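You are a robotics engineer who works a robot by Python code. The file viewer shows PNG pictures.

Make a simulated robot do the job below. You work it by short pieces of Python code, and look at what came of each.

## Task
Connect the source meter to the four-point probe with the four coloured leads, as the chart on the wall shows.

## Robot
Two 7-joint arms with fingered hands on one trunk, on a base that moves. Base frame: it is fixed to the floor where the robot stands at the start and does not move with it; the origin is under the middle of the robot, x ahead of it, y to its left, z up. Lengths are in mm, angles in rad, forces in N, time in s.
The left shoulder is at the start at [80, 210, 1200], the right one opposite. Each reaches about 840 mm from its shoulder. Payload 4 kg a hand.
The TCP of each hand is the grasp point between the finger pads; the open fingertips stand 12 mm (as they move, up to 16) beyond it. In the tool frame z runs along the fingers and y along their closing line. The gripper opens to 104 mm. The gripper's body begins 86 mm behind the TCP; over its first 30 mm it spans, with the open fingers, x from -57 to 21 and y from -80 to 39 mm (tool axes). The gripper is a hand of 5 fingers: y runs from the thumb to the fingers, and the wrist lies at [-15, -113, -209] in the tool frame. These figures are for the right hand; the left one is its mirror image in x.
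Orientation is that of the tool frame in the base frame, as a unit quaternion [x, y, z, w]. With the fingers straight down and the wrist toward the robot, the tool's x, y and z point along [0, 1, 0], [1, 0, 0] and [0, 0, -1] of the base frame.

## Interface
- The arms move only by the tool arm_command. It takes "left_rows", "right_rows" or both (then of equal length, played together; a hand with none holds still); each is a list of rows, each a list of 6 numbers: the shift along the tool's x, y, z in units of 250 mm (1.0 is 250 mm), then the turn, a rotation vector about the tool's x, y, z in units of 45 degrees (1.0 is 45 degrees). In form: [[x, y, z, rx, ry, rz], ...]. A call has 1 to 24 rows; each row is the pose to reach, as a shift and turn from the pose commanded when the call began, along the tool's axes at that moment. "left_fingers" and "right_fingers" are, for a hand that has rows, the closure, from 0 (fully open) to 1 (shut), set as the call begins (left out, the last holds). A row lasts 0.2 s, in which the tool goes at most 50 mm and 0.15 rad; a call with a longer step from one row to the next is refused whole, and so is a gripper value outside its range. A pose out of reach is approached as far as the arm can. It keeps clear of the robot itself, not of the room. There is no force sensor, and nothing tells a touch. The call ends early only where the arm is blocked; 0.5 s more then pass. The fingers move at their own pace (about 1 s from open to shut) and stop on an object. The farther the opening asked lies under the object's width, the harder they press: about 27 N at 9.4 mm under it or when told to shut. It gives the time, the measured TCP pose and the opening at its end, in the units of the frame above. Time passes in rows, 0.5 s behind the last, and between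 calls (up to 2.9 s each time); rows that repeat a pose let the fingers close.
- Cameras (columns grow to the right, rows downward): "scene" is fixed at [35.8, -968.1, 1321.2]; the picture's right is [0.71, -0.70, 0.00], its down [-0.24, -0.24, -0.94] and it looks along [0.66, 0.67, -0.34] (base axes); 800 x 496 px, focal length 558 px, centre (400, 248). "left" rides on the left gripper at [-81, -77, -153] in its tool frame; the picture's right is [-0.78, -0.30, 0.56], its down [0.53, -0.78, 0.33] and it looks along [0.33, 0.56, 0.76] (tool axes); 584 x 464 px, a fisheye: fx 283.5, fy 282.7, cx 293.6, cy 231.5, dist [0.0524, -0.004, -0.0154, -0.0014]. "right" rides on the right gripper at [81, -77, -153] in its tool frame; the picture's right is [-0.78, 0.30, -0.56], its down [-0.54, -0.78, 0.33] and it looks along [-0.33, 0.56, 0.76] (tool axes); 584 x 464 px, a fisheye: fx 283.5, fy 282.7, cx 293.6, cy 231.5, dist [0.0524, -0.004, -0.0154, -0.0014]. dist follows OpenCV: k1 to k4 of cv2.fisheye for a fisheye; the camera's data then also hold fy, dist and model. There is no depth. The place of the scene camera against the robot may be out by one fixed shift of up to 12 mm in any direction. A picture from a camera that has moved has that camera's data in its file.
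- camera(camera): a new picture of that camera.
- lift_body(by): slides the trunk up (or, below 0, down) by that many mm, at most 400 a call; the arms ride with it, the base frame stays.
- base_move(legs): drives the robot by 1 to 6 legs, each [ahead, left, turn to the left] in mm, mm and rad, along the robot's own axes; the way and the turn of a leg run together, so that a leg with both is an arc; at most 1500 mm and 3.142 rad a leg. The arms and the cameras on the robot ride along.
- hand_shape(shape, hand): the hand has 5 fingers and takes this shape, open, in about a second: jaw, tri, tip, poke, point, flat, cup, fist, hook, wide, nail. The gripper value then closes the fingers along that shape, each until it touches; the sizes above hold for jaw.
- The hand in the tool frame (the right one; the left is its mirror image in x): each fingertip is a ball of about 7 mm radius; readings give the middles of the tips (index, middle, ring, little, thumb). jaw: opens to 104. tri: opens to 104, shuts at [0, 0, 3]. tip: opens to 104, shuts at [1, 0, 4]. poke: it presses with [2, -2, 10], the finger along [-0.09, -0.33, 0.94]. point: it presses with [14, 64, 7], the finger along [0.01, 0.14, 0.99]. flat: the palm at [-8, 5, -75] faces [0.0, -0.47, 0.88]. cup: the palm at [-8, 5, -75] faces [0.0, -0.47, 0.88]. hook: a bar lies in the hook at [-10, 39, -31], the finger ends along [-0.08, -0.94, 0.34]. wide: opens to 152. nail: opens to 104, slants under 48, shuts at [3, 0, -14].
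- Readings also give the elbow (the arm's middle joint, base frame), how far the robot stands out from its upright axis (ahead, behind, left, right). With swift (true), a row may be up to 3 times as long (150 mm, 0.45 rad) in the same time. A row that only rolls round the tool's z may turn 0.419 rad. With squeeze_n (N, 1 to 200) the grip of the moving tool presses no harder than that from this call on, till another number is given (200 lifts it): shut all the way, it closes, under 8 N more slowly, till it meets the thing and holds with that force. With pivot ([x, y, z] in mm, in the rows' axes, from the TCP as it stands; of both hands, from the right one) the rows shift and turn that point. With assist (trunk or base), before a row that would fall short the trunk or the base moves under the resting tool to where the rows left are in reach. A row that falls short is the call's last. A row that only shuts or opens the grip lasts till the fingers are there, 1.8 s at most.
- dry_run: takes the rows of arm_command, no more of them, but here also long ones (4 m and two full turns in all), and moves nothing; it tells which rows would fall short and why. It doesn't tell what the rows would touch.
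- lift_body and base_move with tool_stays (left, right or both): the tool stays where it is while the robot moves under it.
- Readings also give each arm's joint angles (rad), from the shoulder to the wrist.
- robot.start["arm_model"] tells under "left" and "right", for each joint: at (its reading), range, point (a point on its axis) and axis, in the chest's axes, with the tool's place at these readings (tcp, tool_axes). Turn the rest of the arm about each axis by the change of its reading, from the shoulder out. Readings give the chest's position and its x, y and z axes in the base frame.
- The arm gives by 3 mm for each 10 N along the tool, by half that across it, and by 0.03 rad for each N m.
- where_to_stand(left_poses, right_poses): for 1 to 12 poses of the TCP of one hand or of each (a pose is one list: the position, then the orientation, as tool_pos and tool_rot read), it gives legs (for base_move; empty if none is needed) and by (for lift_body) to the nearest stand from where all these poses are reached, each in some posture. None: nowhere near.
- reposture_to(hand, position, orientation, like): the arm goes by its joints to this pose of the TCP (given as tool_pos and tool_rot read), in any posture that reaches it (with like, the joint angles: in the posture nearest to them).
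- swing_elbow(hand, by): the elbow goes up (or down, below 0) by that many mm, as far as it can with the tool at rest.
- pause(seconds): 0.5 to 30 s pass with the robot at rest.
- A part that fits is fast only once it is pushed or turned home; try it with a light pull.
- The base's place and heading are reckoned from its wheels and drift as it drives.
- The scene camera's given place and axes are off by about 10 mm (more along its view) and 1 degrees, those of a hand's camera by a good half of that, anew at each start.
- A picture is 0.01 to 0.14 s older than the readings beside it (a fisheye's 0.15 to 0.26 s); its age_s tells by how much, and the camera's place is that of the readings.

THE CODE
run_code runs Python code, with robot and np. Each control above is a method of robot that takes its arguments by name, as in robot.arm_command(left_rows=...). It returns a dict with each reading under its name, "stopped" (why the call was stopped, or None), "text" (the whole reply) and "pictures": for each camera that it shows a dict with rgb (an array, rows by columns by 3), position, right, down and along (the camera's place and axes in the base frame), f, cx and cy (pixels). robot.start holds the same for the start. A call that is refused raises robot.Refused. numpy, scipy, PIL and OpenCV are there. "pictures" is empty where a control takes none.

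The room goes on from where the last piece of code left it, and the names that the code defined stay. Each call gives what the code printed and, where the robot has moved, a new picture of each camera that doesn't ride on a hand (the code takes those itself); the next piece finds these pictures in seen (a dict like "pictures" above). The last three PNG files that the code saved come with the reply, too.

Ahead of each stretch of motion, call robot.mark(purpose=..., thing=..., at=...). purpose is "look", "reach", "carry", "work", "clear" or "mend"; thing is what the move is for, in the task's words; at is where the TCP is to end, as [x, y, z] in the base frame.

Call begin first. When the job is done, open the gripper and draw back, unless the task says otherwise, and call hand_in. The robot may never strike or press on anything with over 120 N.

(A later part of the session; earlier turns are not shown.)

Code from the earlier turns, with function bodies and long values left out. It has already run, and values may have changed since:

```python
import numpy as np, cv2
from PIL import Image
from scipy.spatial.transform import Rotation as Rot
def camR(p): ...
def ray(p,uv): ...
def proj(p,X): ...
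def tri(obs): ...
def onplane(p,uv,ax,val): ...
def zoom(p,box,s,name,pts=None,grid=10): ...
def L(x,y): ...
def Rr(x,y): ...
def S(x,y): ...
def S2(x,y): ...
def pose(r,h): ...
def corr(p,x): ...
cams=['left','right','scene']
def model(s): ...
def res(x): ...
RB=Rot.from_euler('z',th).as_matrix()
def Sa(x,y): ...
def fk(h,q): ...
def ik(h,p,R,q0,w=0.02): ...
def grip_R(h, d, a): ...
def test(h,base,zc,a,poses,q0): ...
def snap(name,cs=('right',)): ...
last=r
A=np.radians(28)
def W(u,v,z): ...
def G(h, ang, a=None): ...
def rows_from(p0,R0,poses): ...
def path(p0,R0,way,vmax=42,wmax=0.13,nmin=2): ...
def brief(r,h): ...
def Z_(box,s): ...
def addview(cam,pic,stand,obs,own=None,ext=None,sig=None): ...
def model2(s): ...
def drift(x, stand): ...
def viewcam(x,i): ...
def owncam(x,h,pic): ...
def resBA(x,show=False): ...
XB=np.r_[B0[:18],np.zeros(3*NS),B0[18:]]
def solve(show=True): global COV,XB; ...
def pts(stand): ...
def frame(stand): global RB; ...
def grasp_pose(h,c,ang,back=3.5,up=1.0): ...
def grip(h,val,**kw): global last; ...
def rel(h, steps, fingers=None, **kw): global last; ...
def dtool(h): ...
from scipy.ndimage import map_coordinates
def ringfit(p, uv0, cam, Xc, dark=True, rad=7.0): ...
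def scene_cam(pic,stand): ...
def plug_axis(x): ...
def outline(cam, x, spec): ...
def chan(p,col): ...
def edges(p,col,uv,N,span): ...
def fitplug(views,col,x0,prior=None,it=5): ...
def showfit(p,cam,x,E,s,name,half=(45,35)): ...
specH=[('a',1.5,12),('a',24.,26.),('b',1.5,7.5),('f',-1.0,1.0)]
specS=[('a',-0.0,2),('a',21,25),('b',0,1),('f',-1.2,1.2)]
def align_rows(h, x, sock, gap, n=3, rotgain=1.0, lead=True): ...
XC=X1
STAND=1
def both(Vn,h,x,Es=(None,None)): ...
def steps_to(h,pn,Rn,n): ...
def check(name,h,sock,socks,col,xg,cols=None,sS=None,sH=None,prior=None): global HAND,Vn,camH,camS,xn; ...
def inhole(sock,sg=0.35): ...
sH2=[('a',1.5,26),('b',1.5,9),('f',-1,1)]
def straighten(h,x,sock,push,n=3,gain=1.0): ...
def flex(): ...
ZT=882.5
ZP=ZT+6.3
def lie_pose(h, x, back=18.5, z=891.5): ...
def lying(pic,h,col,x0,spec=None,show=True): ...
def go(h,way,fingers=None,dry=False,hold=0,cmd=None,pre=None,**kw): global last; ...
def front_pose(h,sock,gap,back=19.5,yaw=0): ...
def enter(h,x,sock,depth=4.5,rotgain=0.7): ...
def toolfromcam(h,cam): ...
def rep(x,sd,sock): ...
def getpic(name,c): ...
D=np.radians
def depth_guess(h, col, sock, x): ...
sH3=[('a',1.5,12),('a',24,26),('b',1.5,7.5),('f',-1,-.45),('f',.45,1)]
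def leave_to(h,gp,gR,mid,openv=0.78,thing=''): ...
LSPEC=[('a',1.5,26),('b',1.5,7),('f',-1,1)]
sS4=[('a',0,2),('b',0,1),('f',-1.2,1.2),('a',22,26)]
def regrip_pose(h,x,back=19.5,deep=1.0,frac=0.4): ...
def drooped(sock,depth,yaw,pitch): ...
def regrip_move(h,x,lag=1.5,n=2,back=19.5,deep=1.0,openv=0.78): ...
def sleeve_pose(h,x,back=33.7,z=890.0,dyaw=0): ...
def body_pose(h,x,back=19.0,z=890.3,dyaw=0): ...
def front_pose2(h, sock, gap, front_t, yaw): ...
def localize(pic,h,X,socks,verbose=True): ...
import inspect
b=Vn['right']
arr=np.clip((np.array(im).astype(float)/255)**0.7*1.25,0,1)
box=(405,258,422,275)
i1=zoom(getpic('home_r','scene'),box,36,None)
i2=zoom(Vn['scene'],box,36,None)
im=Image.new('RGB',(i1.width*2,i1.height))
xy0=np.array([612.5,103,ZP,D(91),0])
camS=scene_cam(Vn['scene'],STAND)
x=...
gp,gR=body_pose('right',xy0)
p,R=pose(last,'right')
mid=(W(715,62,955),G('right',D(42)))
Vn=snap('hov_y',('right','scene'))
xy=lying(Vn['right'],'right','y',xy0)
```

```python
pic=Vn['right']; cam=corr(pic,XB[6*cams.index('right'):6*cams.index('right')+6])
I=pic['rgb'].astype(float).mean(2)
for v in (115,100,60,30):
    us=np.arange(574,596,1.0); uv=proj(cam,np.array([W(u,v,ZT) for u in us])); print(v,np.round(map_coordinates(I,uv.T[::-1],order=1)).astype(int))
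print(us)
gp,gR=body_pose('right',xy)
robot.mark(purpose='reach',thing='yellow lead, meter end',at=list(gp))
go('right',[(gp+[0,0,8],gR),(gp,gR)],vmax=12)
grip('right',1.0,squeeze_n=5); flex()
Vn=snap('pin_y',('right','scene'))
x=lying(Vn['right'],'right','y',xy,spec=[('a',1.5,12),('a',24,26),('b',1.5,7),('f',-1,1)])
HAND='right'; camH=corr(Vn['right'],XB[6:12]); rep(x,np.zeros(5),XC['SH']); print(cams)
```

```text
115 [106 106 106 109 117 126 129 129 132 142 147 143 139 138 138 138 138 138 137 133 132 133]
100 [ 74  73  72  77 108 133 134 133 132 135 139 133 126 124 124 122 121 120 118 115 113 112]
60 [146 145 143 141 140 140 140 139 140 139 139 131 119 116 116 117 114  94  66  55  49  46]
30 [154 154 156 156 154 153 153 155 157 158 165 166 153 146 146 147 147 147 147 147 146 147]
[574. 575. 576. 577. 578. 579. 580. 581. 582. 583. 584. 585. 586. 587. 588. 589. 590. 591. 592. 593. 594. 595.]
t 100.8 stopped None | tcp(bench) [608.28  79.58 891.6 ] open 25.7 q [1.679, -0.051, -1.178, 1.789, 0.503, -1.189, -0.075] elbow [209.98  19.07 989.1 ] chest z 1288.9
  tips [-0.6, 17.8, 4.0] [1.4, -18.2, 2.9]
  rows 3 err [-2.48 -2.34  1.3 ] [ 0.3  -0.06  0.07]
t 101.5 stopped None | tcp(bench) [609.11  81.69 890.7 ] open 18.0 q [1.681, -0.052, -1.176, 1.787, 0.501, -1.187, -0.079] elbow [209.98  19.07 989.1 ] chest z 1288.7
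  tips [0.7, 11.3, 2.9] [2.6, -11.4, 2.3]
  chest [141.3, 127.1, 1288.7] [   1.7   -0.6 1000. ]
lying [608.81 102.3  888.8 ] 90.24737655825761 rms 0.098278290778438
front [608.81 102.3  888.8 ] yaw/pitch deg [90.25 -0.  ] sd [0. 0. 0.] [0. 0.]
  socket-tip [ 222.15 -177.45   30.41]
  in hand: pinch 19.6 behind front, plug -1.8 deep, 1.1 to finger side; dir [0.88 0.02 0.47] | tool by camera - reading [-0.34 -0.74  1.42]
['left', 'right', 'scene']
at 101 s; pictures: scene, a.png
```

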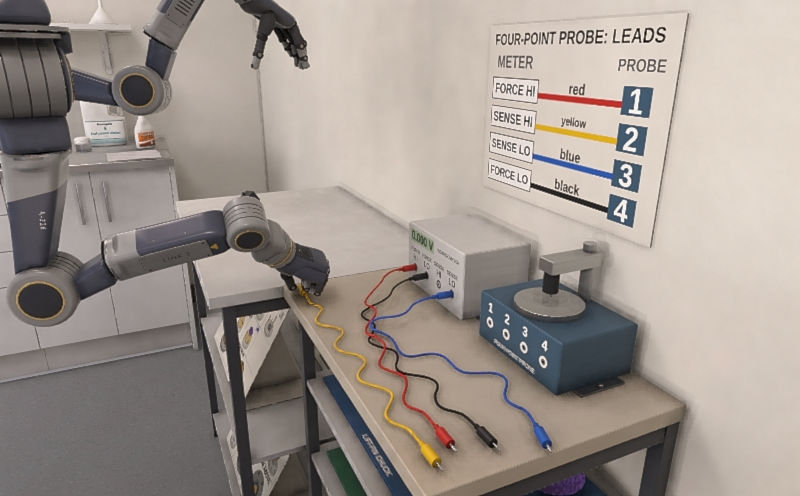

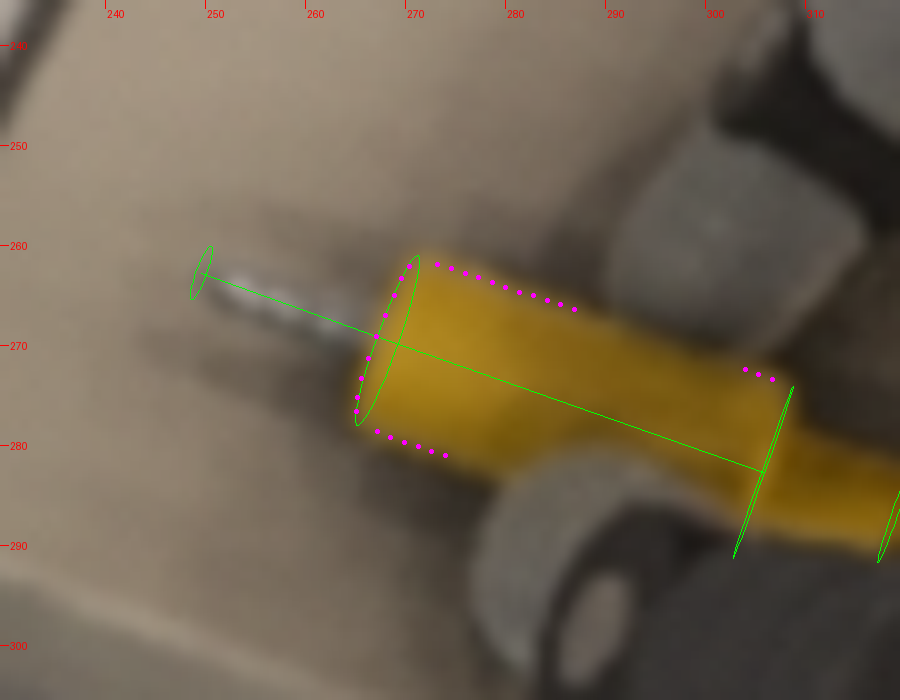

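```python
pic=Vn['right']; cam=corr(pic,XB[6:12]); I=pic['rgb'].astype(float).mean(2)
us=np.arange(578,590,.5); print(us)
for v in (122,115,108,100):
    uv=proj(cam,np.array([W(u,v,ZT) for u in us])); print(v,np.round(map_coordinates(I,uv.T[::-1],order=1)).astype(int))
xp=x.copy()
def edge_way(h,x,target,rollvec,lift=4,endz=1.0):
    # slide the pinched plug to 'target' (bench u,v shift) while the hand rolls about the plug's axis
    c,d=plug_axis(x); p,R=pose(last,h); c=c-19*d; out=[]
    for t,dz in ((0.15,lift*.7),(0.6,lift),(1,endz)):
        Rw=Rot.from_rotvec(np.array(rollvec)*t).as_matrix(); out.append((c+RB@[target[0]*t,target[1]*t,dz]+Rw@(p-c),Rw@R))
    return out
way=edge_way('right',xp,(-24.5,0),-D(20)*RB[:,1])
go('right',way,dry=True,vmax=12,wmax=.1)
```

```text
[578.  578.5 579.  579.5 580.  580.5 581.  581.5 582.  582.5 583.  583.5 584.  584.5 585.  585.5 586.  586.5 587.  587.5 588.  588.5 589.  589.5]
122 [100 103 105 106 107 107 106 106 106 107 108 110 116 126 135 140 141 138 134 133 133 134 134 135]
115 [ 98 103 105 106 106 106 108 111 112 113 115 117 124 132 139 139 137 132 129 127 127 126 127 127]
108 [ 82  97 104 106 106 106 107 109 109 109 110 113 118 126 133 137 133 128 122 118 116 116 114 113]
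100 [ 92 107 115 117 117 116 115 114 112 111 112 113 117 122 125 125 122 116 112 110 110 109 108 107]
4 every row is in reach
right fingertips at the last pose, as now bent (base frame): [[588.0, -123.0, 891.0], [549.0, -146.0, 929.0], [540.0, -163.0, 927.0], [535.0, -174.0, 927.0], [567.0, -116.0, 884.0]]
at 101 s; pictures: scene
```

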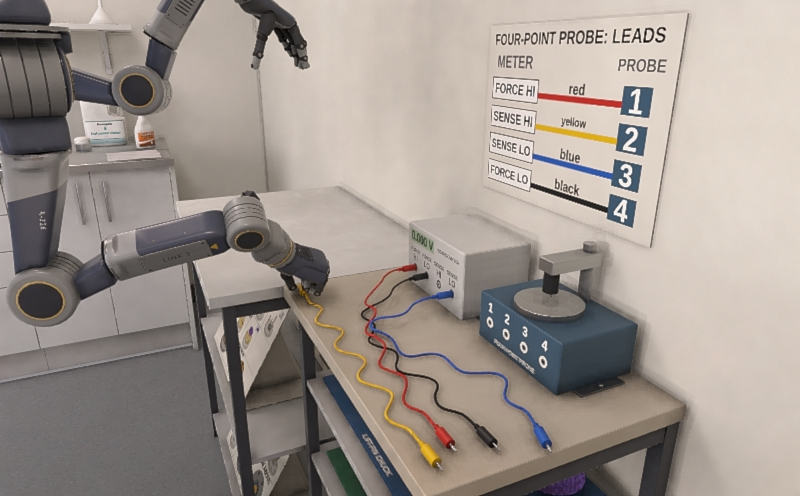

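```python
way=edge_way('right',xp,(-22.3,0),-D(20)*RB[:,1],lift=5,endz=2.5)
robot.mark(purpose='carry',thing='yellow lead, meter end (to the bench edge for a full grip)',at=list(way[-1][0]))
go('right',way,vmax=12,wmax=.1); flex()
Vn=snap('edge_y',('right','scene'))
def inhand(name,h,col,xg,spec=None):
    global camH,HAND
    HAND=h; c=cams.index(h); camH=corr(Vn[h],XB[6*c:6*c+6])
    x,sd,Es,f=fitplug([(Vn[h],camH,spec or specH,0.3,2.5)],col,xg,prior=lambda y:[(y[2]-xg[2])*1.0,y[4]*30]); rep(x,sd,XC['SH']); showfit(Vn[h],camH,x,Es[0],10,'a.png'); return x
xe=inhand('edge_y','right','y',np.r_[xp[0]-22.3,xp[1],ZP+1,xp[3],0])
pic=Vn['right']; I=pic['rgb'].astype(float).mean(2)
for v in (124,120,112):
    uv=proj(camH,np.array([W(u,v,ZT) for u in us])); print(v,np.round(map_coordinates(I,uv.T[::-1],order=1)).astype(int))
zoom(Vn['scene'],(265,255,345,325),12,'b.png')
```

```text
t 102.8 stopped None | tcp(bench) [585.09  82.27 892.  ] open 13.0 q [1.473, -0.449, -0.63, 1.859, 0.796, -1.014, -0.836] elbow [ 163.23  125.42 1024.8 ] chest z 1288.4
  tips [0.9, 12.1, 4.6] [1.4, -12.1, 2.7]
  rows 4 err [-1.06  0.58 -1.16] [-0.18  0.26 -0.07]
  chest [141.6, 129.1, 1288.4] [   2.2   -0.6 1000. ]
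front [589.5  105.29 885.37] yaw/pitch deg [91.18 -0.38] sd [1.29 0.31 1.31] [1.76 1.61]
  socket-tip [ 241.69 -180.43   33.93]
  in hand: pinch 20.0 behind front, plug -6.9 deep, 3.0 to finger side; dir [0.88 0.   0.47] | tool by camera - reading [0.06 1.24 0.74]
124 [111 111 112 112 112 112 111 111 112 115 119 125 132 139 142 143 141 139 137 135 134 134 134 134]
120 [111 112 113 113 114 115 116 117 119 120 122 126 129 131 131 131 129 127 126 125 125 124 124 124]
112 [114 115 116 116 116 116 116 117 118 118 117 113 108 100  91  83  79  77  78  80  80  80  79  79]
at 103 s; pictures: scene, a.png, b.png
```

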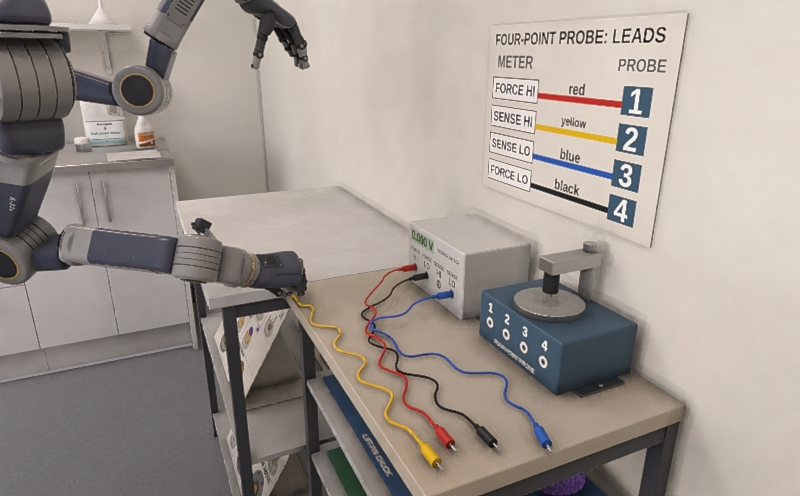

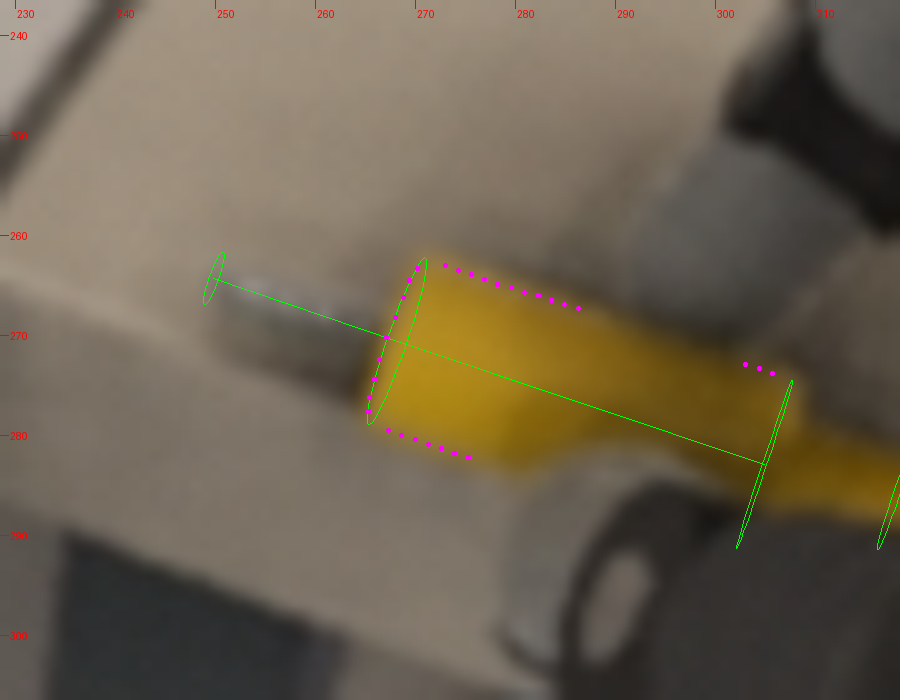

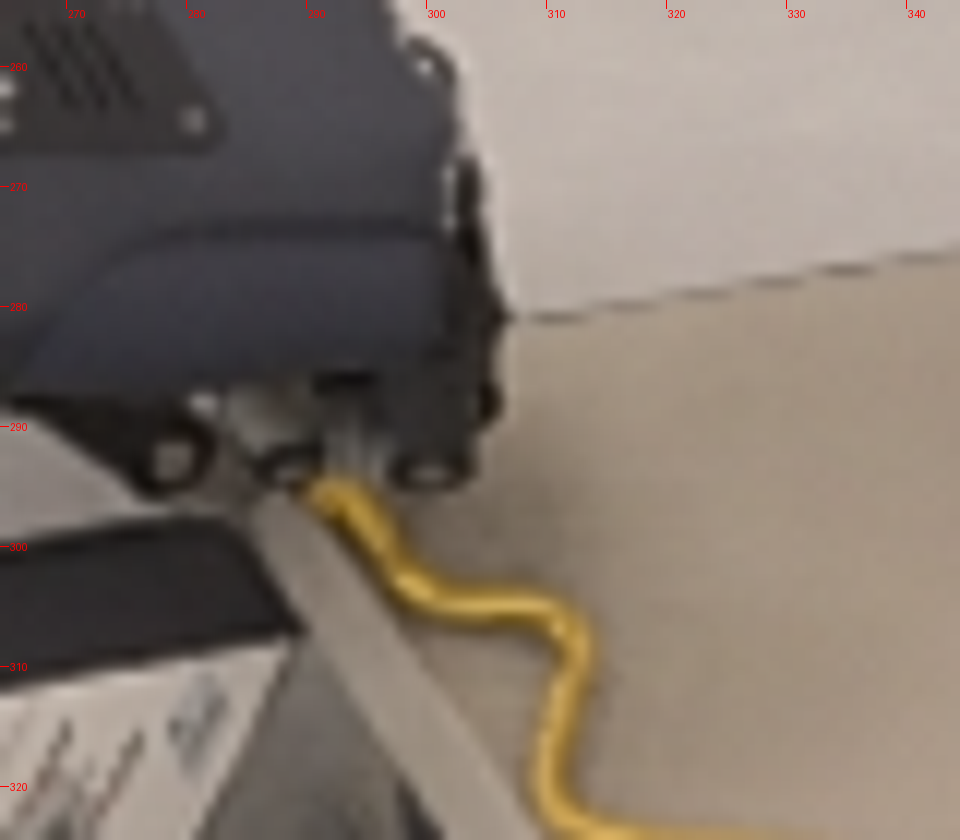

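```python
p,R=pose(last,'right')
robot.mark(purpose='work',thing='yellow lead, meter end (seat it deeper in the pinch)',at=list(p+RB@[2,0,-7]))
rel('right',[(0.3,0,-1,0,-D(1),0),(1.2,0,-4,0,-D(3),0),(2,0,-7,0,-D(4),0)],fingers=1.0,squeeze_n=1); flex()
Vn=snap('edge_y2',('right','scene'))
x=lying(Vn['right'],'right','y',np.r_[587.5,103,ZP,xp[3],0],spec=specH)
HAND='right'; camH=corr(Vn['right'],XB[6:12]); rep(x,np.zeros(5),XC['SH'])
zoom(Vn['scene'],(265,255,345,325),12,'b.png')
```

```text
t 103.9 stopped None | tcp(bench) [587.76  81.64 886.1 ] open 11.6 q [1.457, -0.459, -0.585, 1.81, 0.92, -0.974, -0.986] elbow [ 159.1   124.78 1027.2 ] chest z 1288.4
  tips [1.3, 12.1, 3.8] [1.4, -12.1, 2.7]
  moved [ 2.67 -0.63 -5.9 ]
  chest [141.5, 129.3, 1288.4] [   2.1   -0.5 1000. ]
lying [585.96 102.19 888.79] 92.58548256912631 rms 0.24489513367163263
front [585.96 102.19 888.79] yaw/pitch deg [92.59  0.  ] sd [0. 0. 0.] [0. 0.]
  socket-tip [ 245.57 -177.32   30.41]
  in hand: pinch 19.2 behind front, plug 4.2 deep, 1.7 to finger side; dir [ 0.89 -0.02  0.46] | tool by camera - reading [-0.56 -0.31 -0.05]
at 104 s; pictures: scene, a.png, b.png
```

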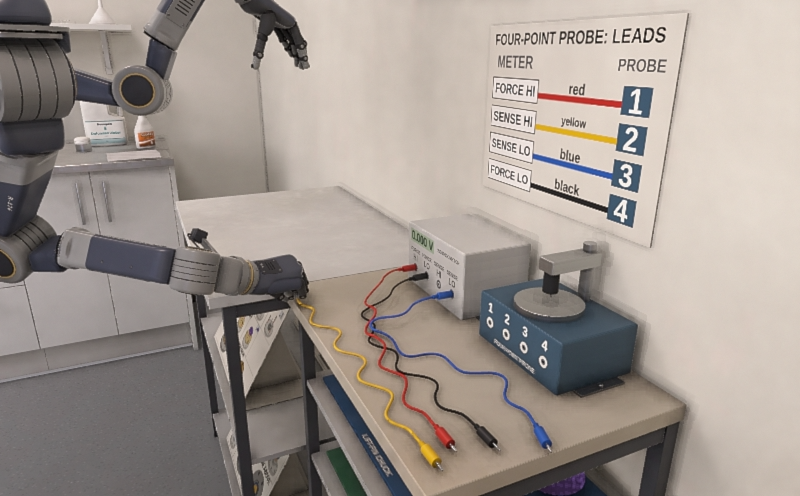

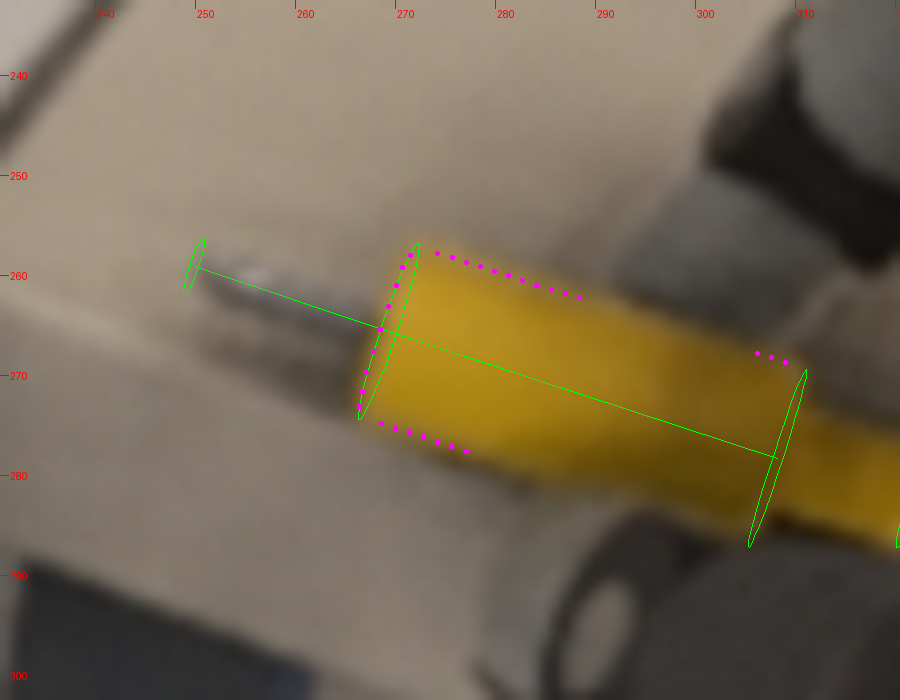

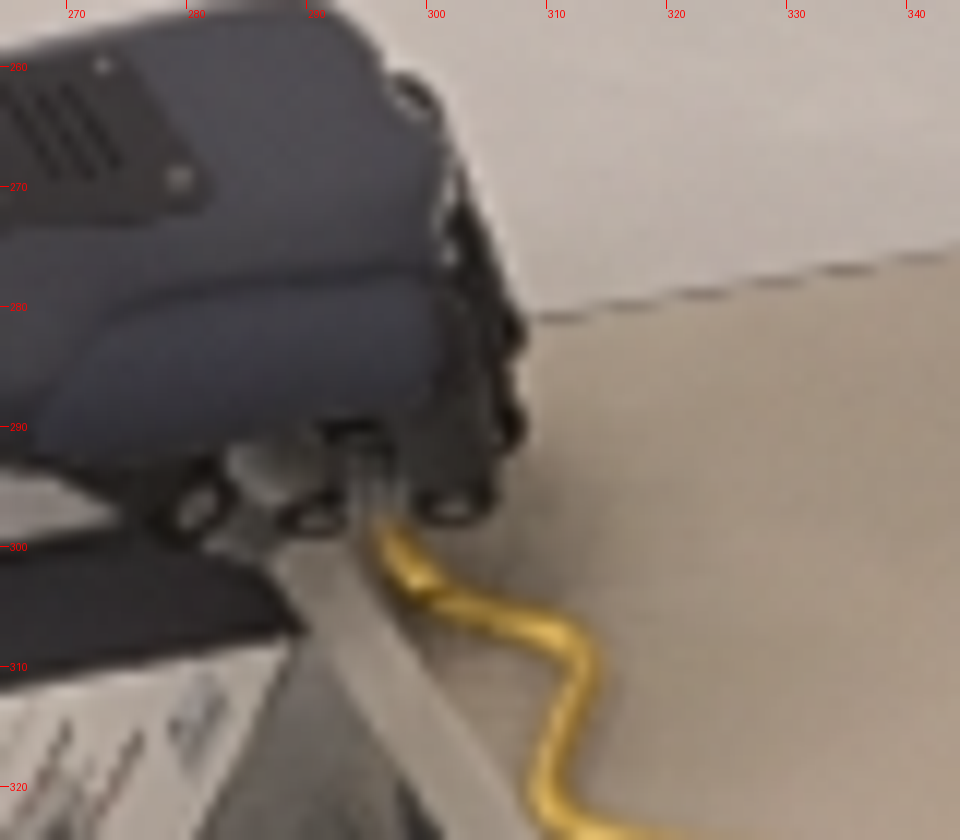

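```python
p,R=toolfromcam('right',camH); c,d=plug_axis(x); ft=R.T@(c-p); dt=R.T@d; print(ft,dt)
def sock_pose(h,sock,gap,ft,yaw,roll=0):
    s=1 if h=='right' else -1
    R=Rot.from_rotvec(-s*roll*RB[:,0]).as_matrix()@G(h,yaw); return XC[sock]-RB@[gap+14,0,0]-R@ft,R
tp,tR=sock_pose('right','SH',12,ft,D(-1),D(6)); print(tp@RB,tR.T@RB[:,2])
p,R=pose(last,'right')
Rm=lambda yaw,roll: Rot.from_rotvec(-roll*RB@[np.cos(yaw),np.sin(yaw),0]).as_matrix()@G('right',yaw)
way=[(p+RB@[6,0,20],Rm(D(90),D(20))),(W(680,62,948),Rm(D(60),D(10))),(W(762,-10,955),Rm(D(20),D(6))),(tp+RB@[-4,6,20],Rm(D(2),D(6))),(tp,tR)]
go('right',way,dry=True,vmax=32,wmax=.125,pre=[(p,R)])
```

```text
[19.79  0.52  7.2 ] [ 0.89 -0.02  0.46]
[784.06 -60.57 916.19] [ 0.47  0.1  -0.88]
16 every row is in reach
right fingertips at the last pose, as now bent (base frame): [[714.0, -337.0, 912.0], [689.0, -305.0, 954.0], [674.0, -296.0, 953.0], [662.0, -290.0, 953.0], [723.0, -314.0, 911.0]]
at 104 s; pictures: scene
```

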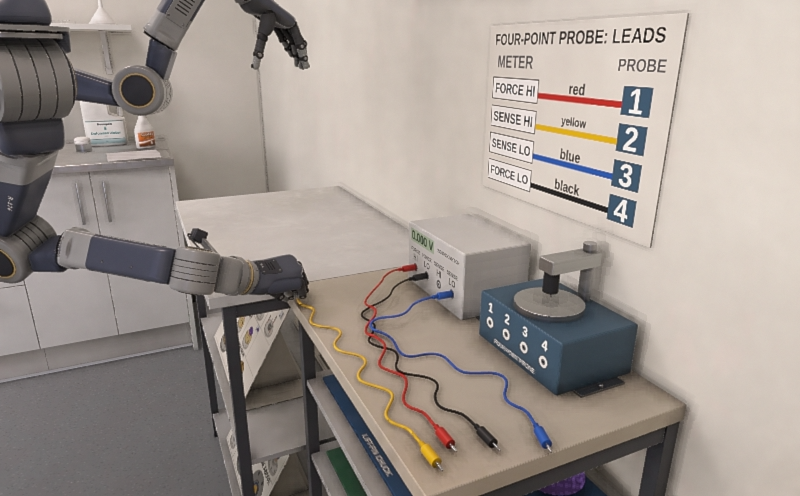

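```python
robot.mark(purpose='carry',thing='yellow lead to SENSE HI',at=list(tp))
go('right',way,vmax=32,wmax=.125,pre=[(p,R)],fingers=1.0,squeeze_n=8); flex()
xg=np.r_[XC['SH']@RB-[26,0,0],0,0]
check('pre_y','right','SH',['SH'],'y',xg,cols=['y'],sS=sS4)
Image.fromarray(Vn['right']['rgb']).resize((1168,928),Image.BICUBIC).save('b.png')
```

```text
t 108.3 stopped None | tcp(bench) [783.99 -61.9  914.4 ] open 8.4 q [0.635, 0.709, -0.871, 1.105, -0.36, -1.566, 2.185] elbow [ 407.22  -69.47 1054.  ] chest z 1289.5
  tips [1.2, 11.9, 3.1] [1.0, -10.6, 2.6]
  rows 16 err [-0.06 -1.32 -1.79] [ 0.05 -0.19 -0.13]
  chest [143.6, 127.6, 1289.5] [   2.9   -1.4 1000. ]
cam corr [-0.15 -0.62  0.02  0.04 -0.01  0.01] res px [-0.02 -0.08]
front [805.01 -63.91 918.18] yaw/pitch deg [-1.2   4.11] sd [0.11 0.24 0.37] [0.78 1.13]
  socket-tip [11.93  3.05  0.02]
  in hand: pinch 19.4 behind front, plug 2.6 deep, 2.2 to finger side; dir [0.91 0.01 0.41] | tool by camera - reading [ 0.2  -0.36  1.25]
at 108 s; pictures: scene, a.png, b.png
```

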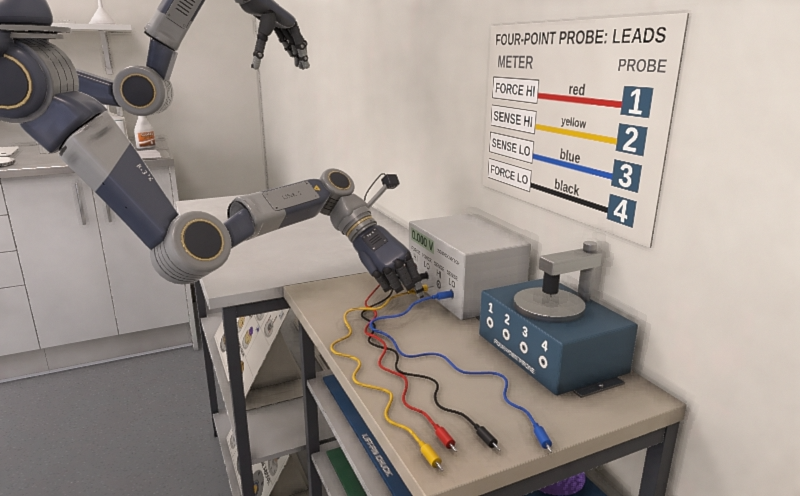

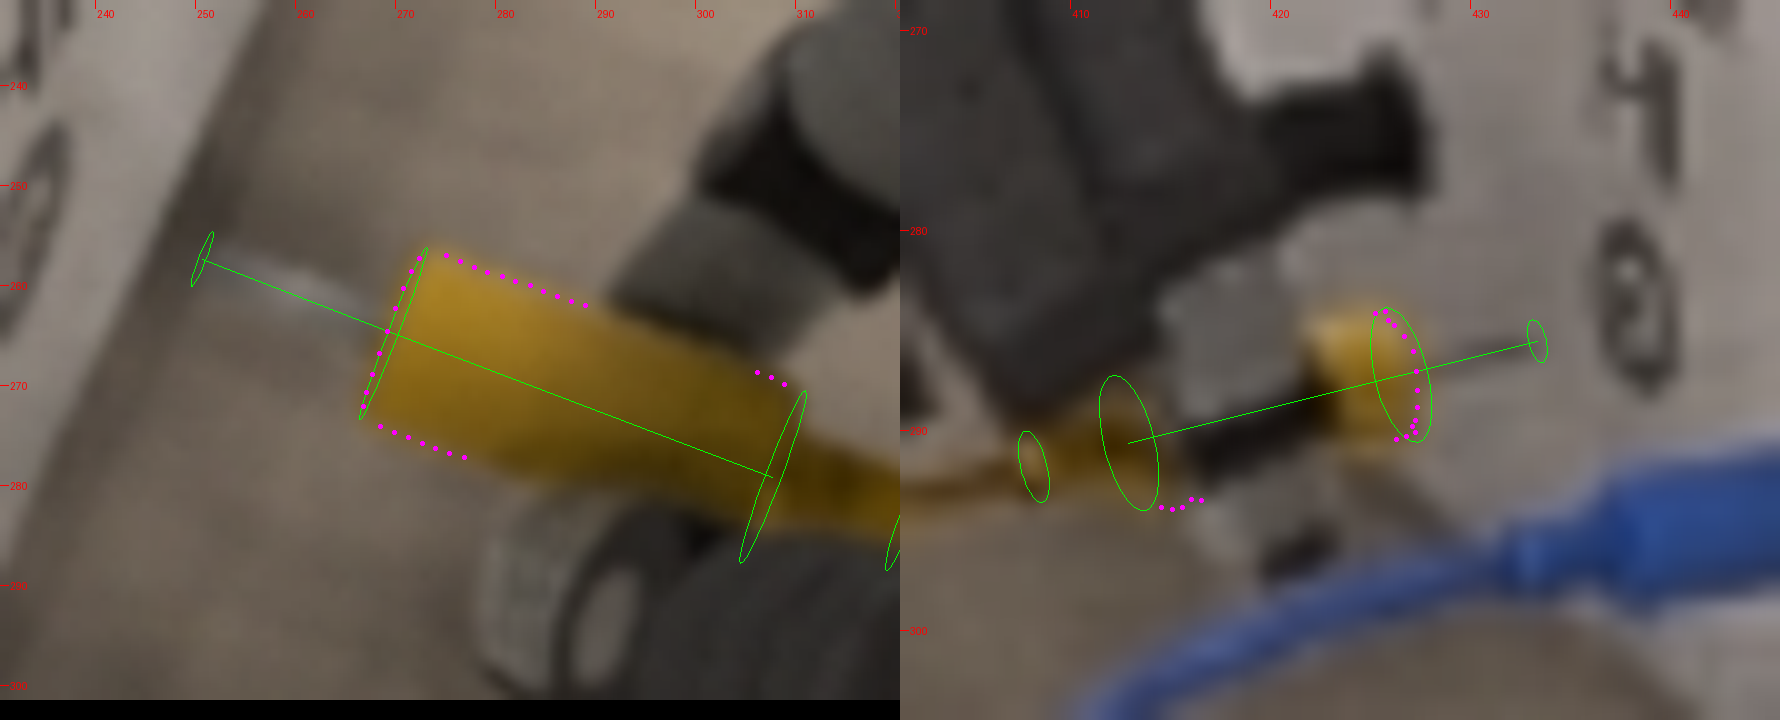

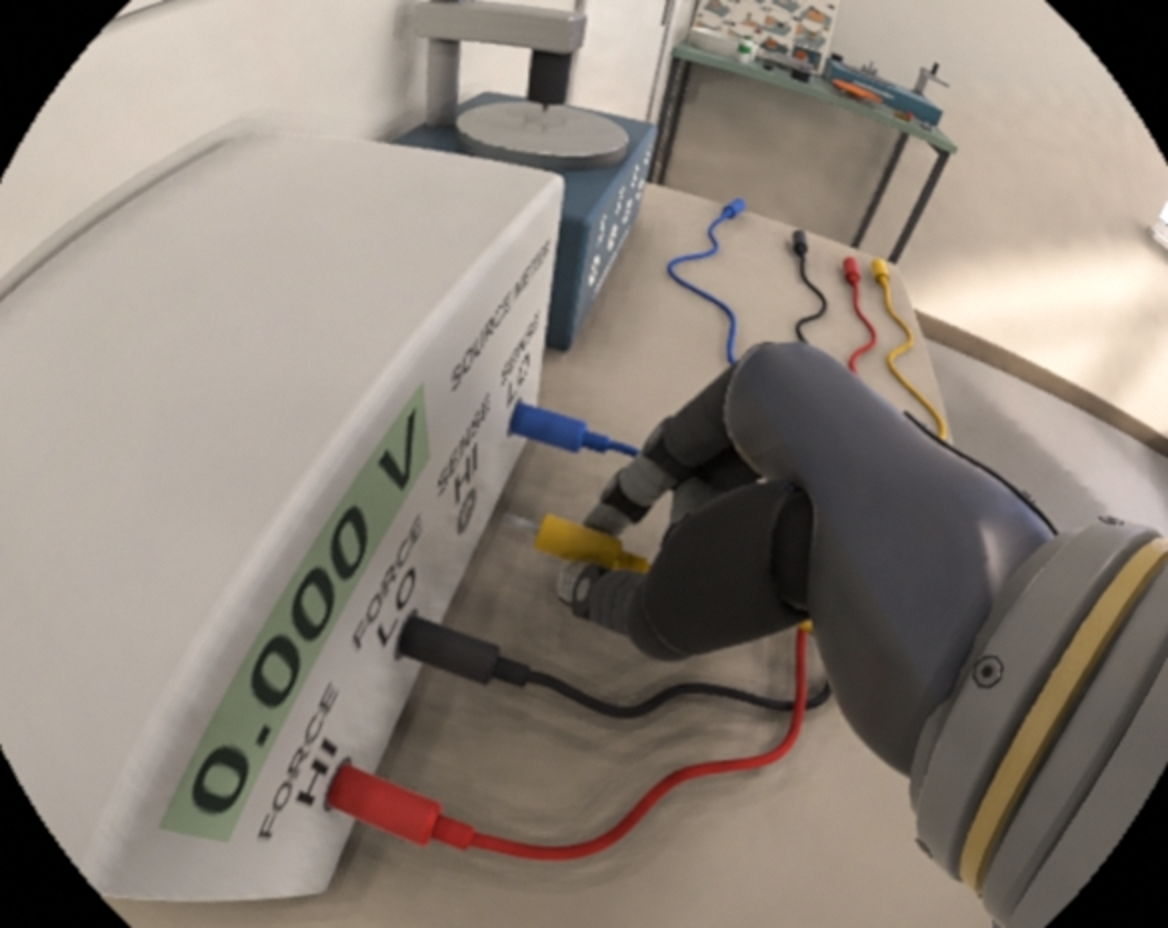

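```python
robot.mark(purpose='carry',thing='yellow lead into SENSE HI',at=list(pose(last,'right')[0]+RB@[16,3,0]))
enter('right',xn,'SH',depth=4,rotgain=.6)
xg=np.r_[XC['SH']@RB-[11,0,0],0,D(2)]
check('in_y','right','SH',[],'y',xg,cols=['y'],sS=sS4)
```

```text
align [15.73  2.62  1.54] [-0.    2.47  0.72]
t 109.4 stopped None | tcp(bench) [798.47 -59.01 915.7 ] open 8.4 q [0.585, 0.777, -0.84, 1.007, -0.305, -1.552, 2.147] elbow [ 421.84  -61.96 1067.6 ] chest z 1289.5
  tips [1.2, 11.9, 3.1] [0.5, -10.3, 2.6]
  moved [14.48  2.88  1.3 ]
  chest [143.6, 127.7, 1289.5] [   3.    -1.4 1000. ]
front [820.1  -60.19 918.49] yaw/pitch deg [-2.31  3.03] sd [0.11 0.2  0.31] [0.7  0.99]
  socket-tip [-3.17 -0.39 -0.02]
  in hand: pinch 19.2 behind front, plug 4.1 deep, 1.6 to finger side; dir [0.92 0.05 0.39] | tool by camera - reading [ 1.09  0.05 -0.72]
at 109 s; pictures: scene, a.png
```

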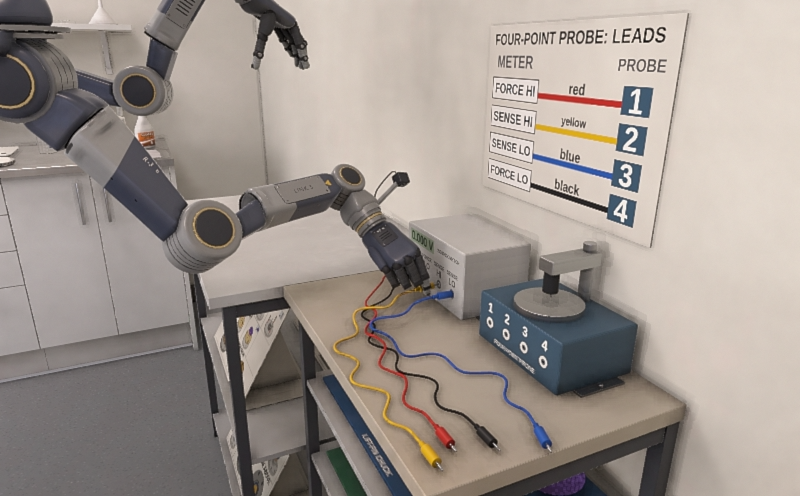

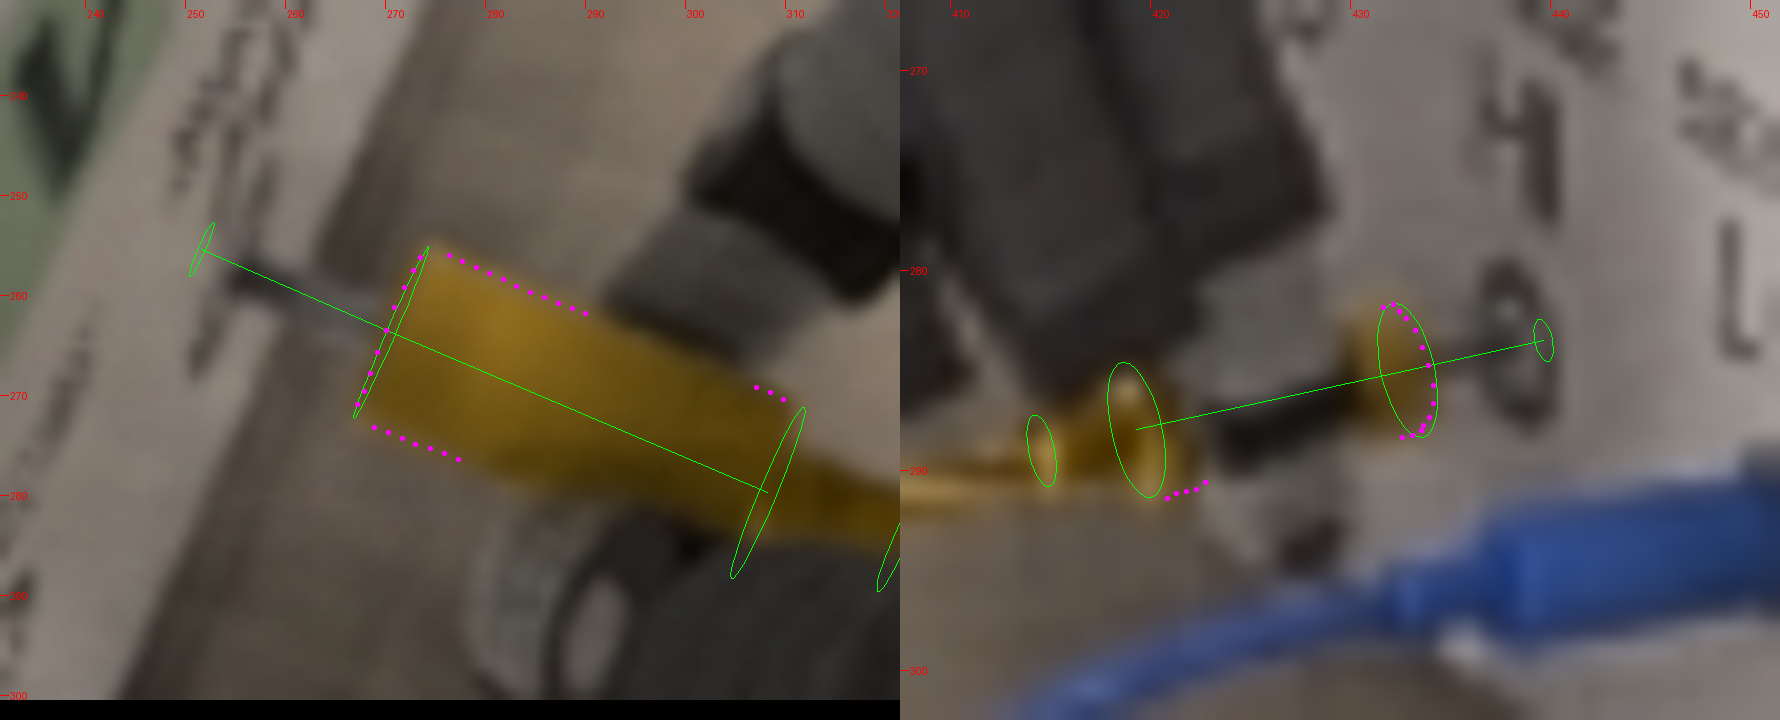

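```python
robot.mark(purpose='work',thing='yellow lead, press into SENSE HI',at=list(pose(last,'right')[0]+RB@[12,0,0]))
rel('right',[(0,0,0),(4,0.3,0.9,0,0,D(-0.5)),(9,0.7,1.6,0,0,D(-1.0)),(13,1.0,2.0,0,0,D(-1.5))],fingers=1.0,squeeze_n=20); flex()
Vn=snap('push_y',('right','scene'))
xg=depth_guess('right','y','SH',xn); print(xg)
check(None,'right','SH',[],'y',xg,cols=['y'],sS=sS4)
```

```text
t 110.7 stopped None | tcp(bench) [808.41 -59.15 916.7 ] open 8.1 q [0.532, 0.827, -0.815, 0.908, -0.29, -1.548, 2.176] elbow [ 437.54  -55.98 1077.3 ] chest z 1289.6
  tips [0.5, 10.7, 4.6] [-0.9, -8.1, 2.0]
  moved [ 9.94 -0.14  1.  ]
  chest [141.9, 127.4, 1289.6] [   1.8   -1.1 1000. ]
[827.9  -61.15 919.21   0.     0.  ]
front [827.77 -62.47 919.62] yaw/pitch deg [ 0.3  -1.99] sd [0.12 0.2  0.3 ] [0.76 1.  ]
  socket-tip [-10.86   1.25   0.07]
  in hand: pinch 16.0 behind front, plug 4.9 deep, 2.9 to finger side; dir [ 0.89 -0.04  0.46] | tool by camera - reading [ 1.47 -1.72  0.06]
at 111 s; pictures: scene, a.png
```

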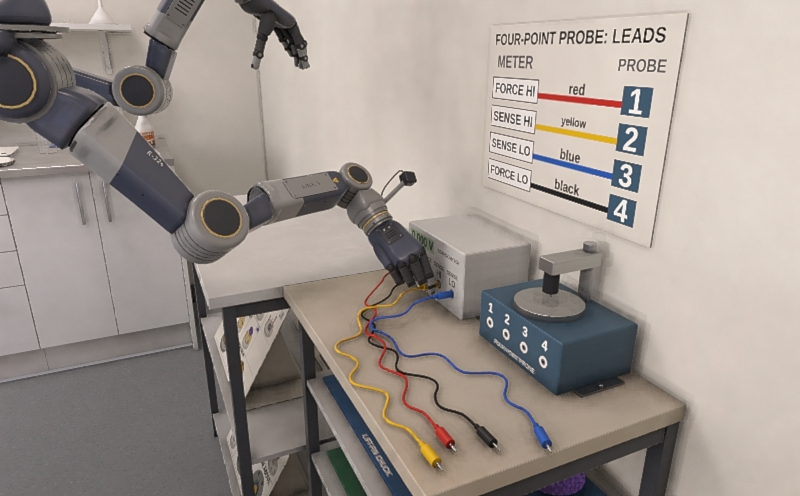

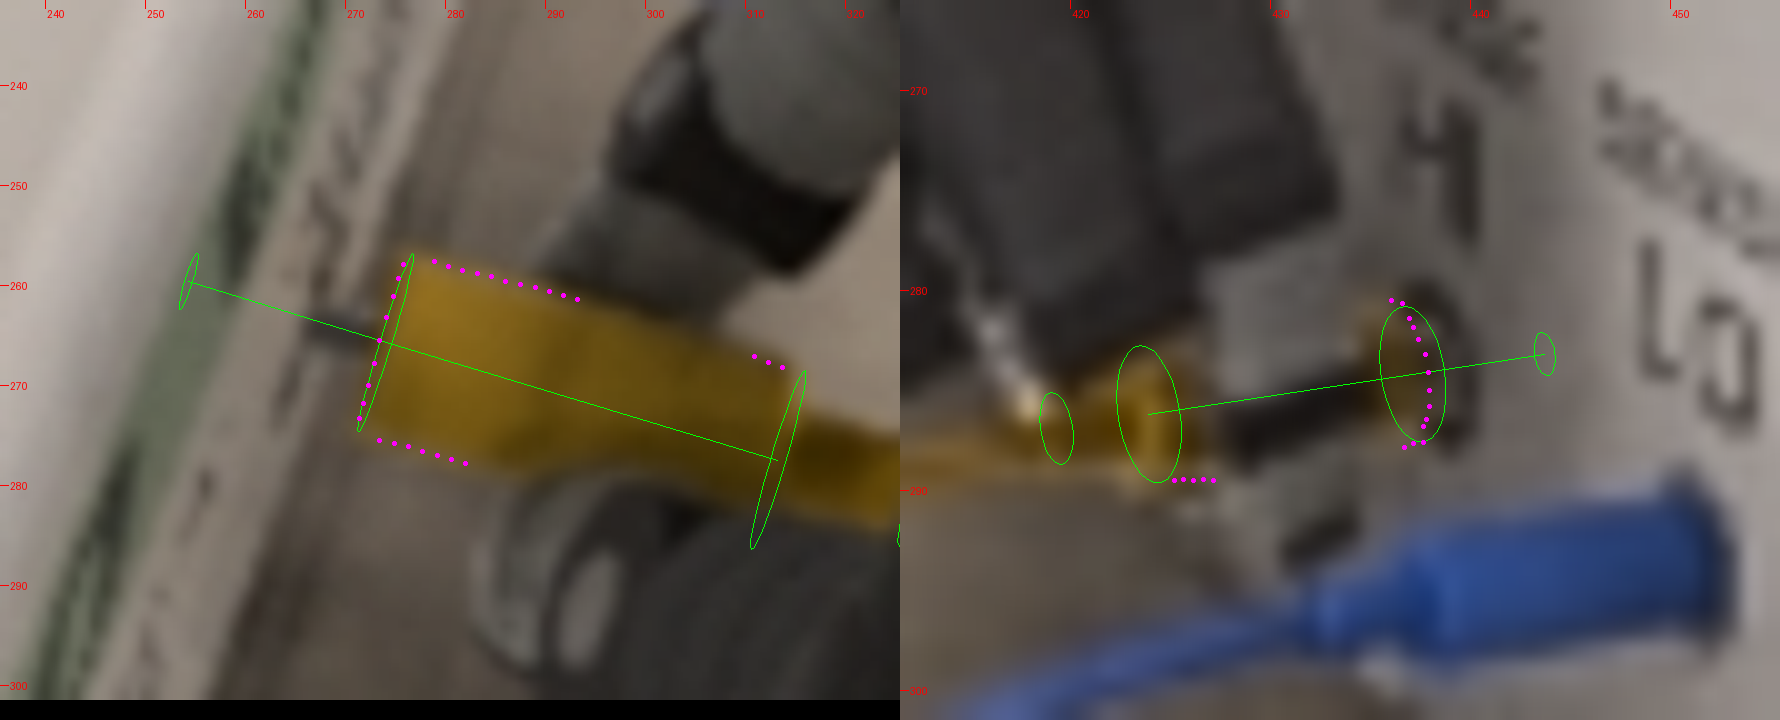

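```python
rel('right',[(3,0.1,-0.1),(6.5,0.3,-0.3),(9,0.4,-0.4)]); flex()
Vn=snap('home_y',('right','scene'))
def view2(h,sock,name='a.png',sH=(45,35),sS=(22,18)):
    c=cams.index(h); cam=corr(Vn[h],XB[6*c:6*c+6]); u=proj(cam,XC[sock]-RB@[12,0,0]).astype(int)
    a=zoom(Vn[h],(u[0]-sH[0],u[1]-sH[1],u[0]+sH[0],u[1]+sH[1]),10,None)
    u=proj(scene_cam(Vn['scene'],STAND),XC[sock]-RB@[8,0,0]).astype(int); b=zoom(Vn['scene'],(u[0]-sS[0],u[1]-sS[1],u[0]+sS[0],u[1]+sS[1]),20,None)
    im=Image.new('RGB',(a.width+b.width,max(a.height,b.height))); im.paste(a,(0,0)); im.paste(b,(a.width,0)); im.save(name)
view2('right','SH')
```

```text
t 111.9 stopped None | tcp(bench) [815.94 -59.09 913.  ] open 7.8 q [0.508, 0.853, -0.805, 0.848, -0.281, -1.524, 2.183] elbow [ 444.6   -49.61 1082.6 ] chest z 1289.6
  tips [1.2, 9.4, 3.0] [-1.9, -6.8, 0.3]
  moved [ 7.53  0.06 -3.7 ]
  chest [142.1, 127.0, 1289.6] [   1.9   -1.4 1000. ]
at 112 s; pictures: scene, a.png
```

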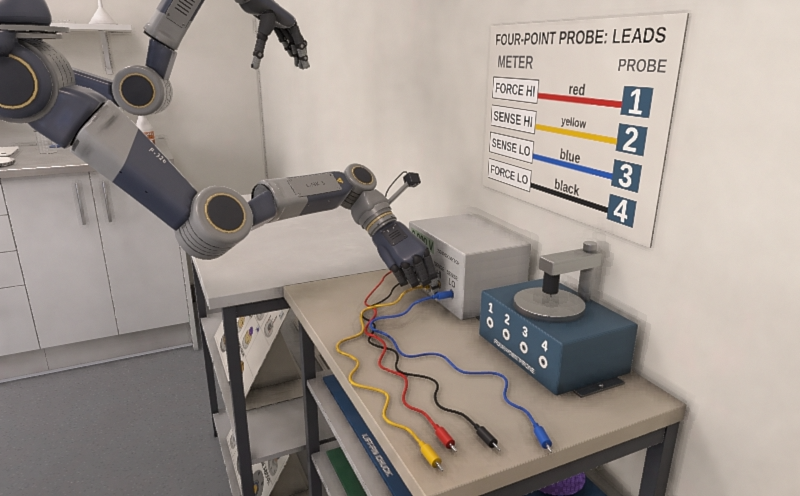

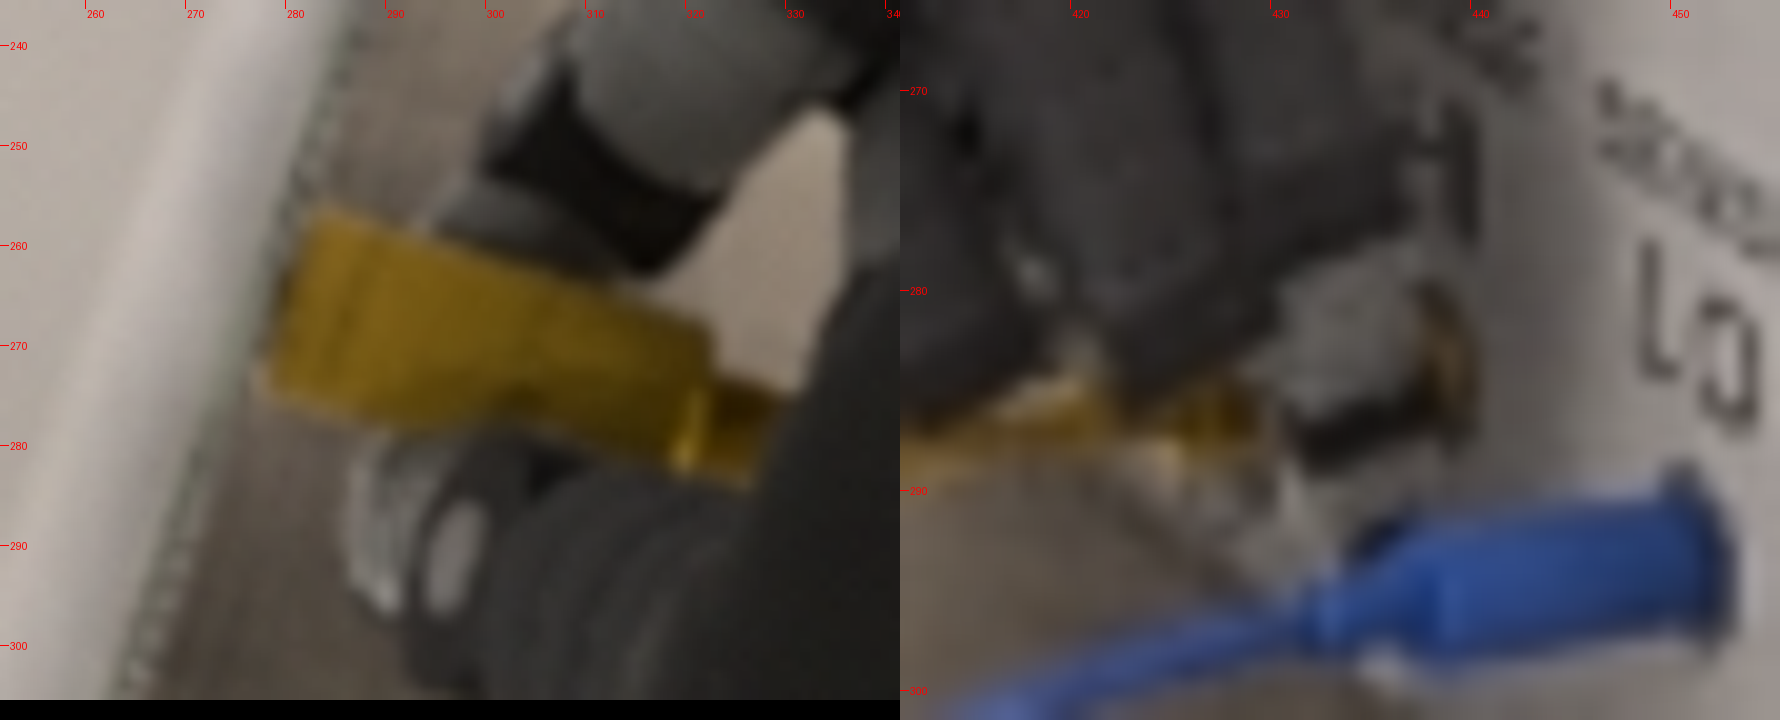

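```python
def enh(pic,box,s,name,g=.7,k=1.25):
    im=zoom(pic,box,s,None); arr=np.clip((np.array(im).astype(float)/255)**g*k,0,1); Image.fromarray((arr*255).astype(np.uint8)).save(name)
enh(Vn['right'],(262,246,302,288),22,'a.png')
p=Vn['right']['rgb']; print(p[266,272:286].T)
cam=corr(Vn['right'],XB[6:12]); print(cam['position']@RB, pose(last,'right')[0]@RB)
for nm in ('push_y','home_y'):
    p=getpic(nm,'scene')['rgb'].astype(float); print(nm); print(np.round(p[282:286,433:444].mean(0).T))
p=getpic('home_y','scene')['rgb'].astype(float); print(np.round(p[292:296,446:457].mean(0).T))
print(proj(camS,XC['SH']),proj(camS,XC['SL']))
```

```text
[[164 157 149 139 128 118 102  84  82  98 109 116 118 115]
 [157 151 144 135 125 115  97  74  65  75  82  88  90  86]
 [150 144 136 125 113 103  82  51  28  23  20  22  23  21]]
[ 828.83   40.04 1077.38] [815.94 -59.09 913.  ]
push_y
[[ 67.  68.  61.  72.  69.  64.  59.  59.  89.  96. 104.]
 [ 62.  59.  48.  57.  55.  54.  53.  54.  83.  90.  97.]
 [ 59.  50.  29.  30.  32.  42.  48.  50.  79.  85.  93.]]
home_y
[[88. 83. 78. 70. 60. 51. 62. 59. 79. 82. 84.]
 [84. 80. 74. 66. 54. 41. 51. 50. 73. 77. 79.]
 [82. 77. 72. 63. 48. 30. 37. 40. 69. 75. 77.]]
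[[ 42.  40.  38.  37.  37.  35.  34.  79. 156. 159. 159.]
 [ 64.  62.  60.  58.  57.  51.  42.  80. 151. 152. 151.]
 [116. 113. 109. 106. 103.  92.  71.  92. 153. 150. 148.]]
[438.28 283.88] [451.29 293.56]
at 112 s; pictures: a.png
```

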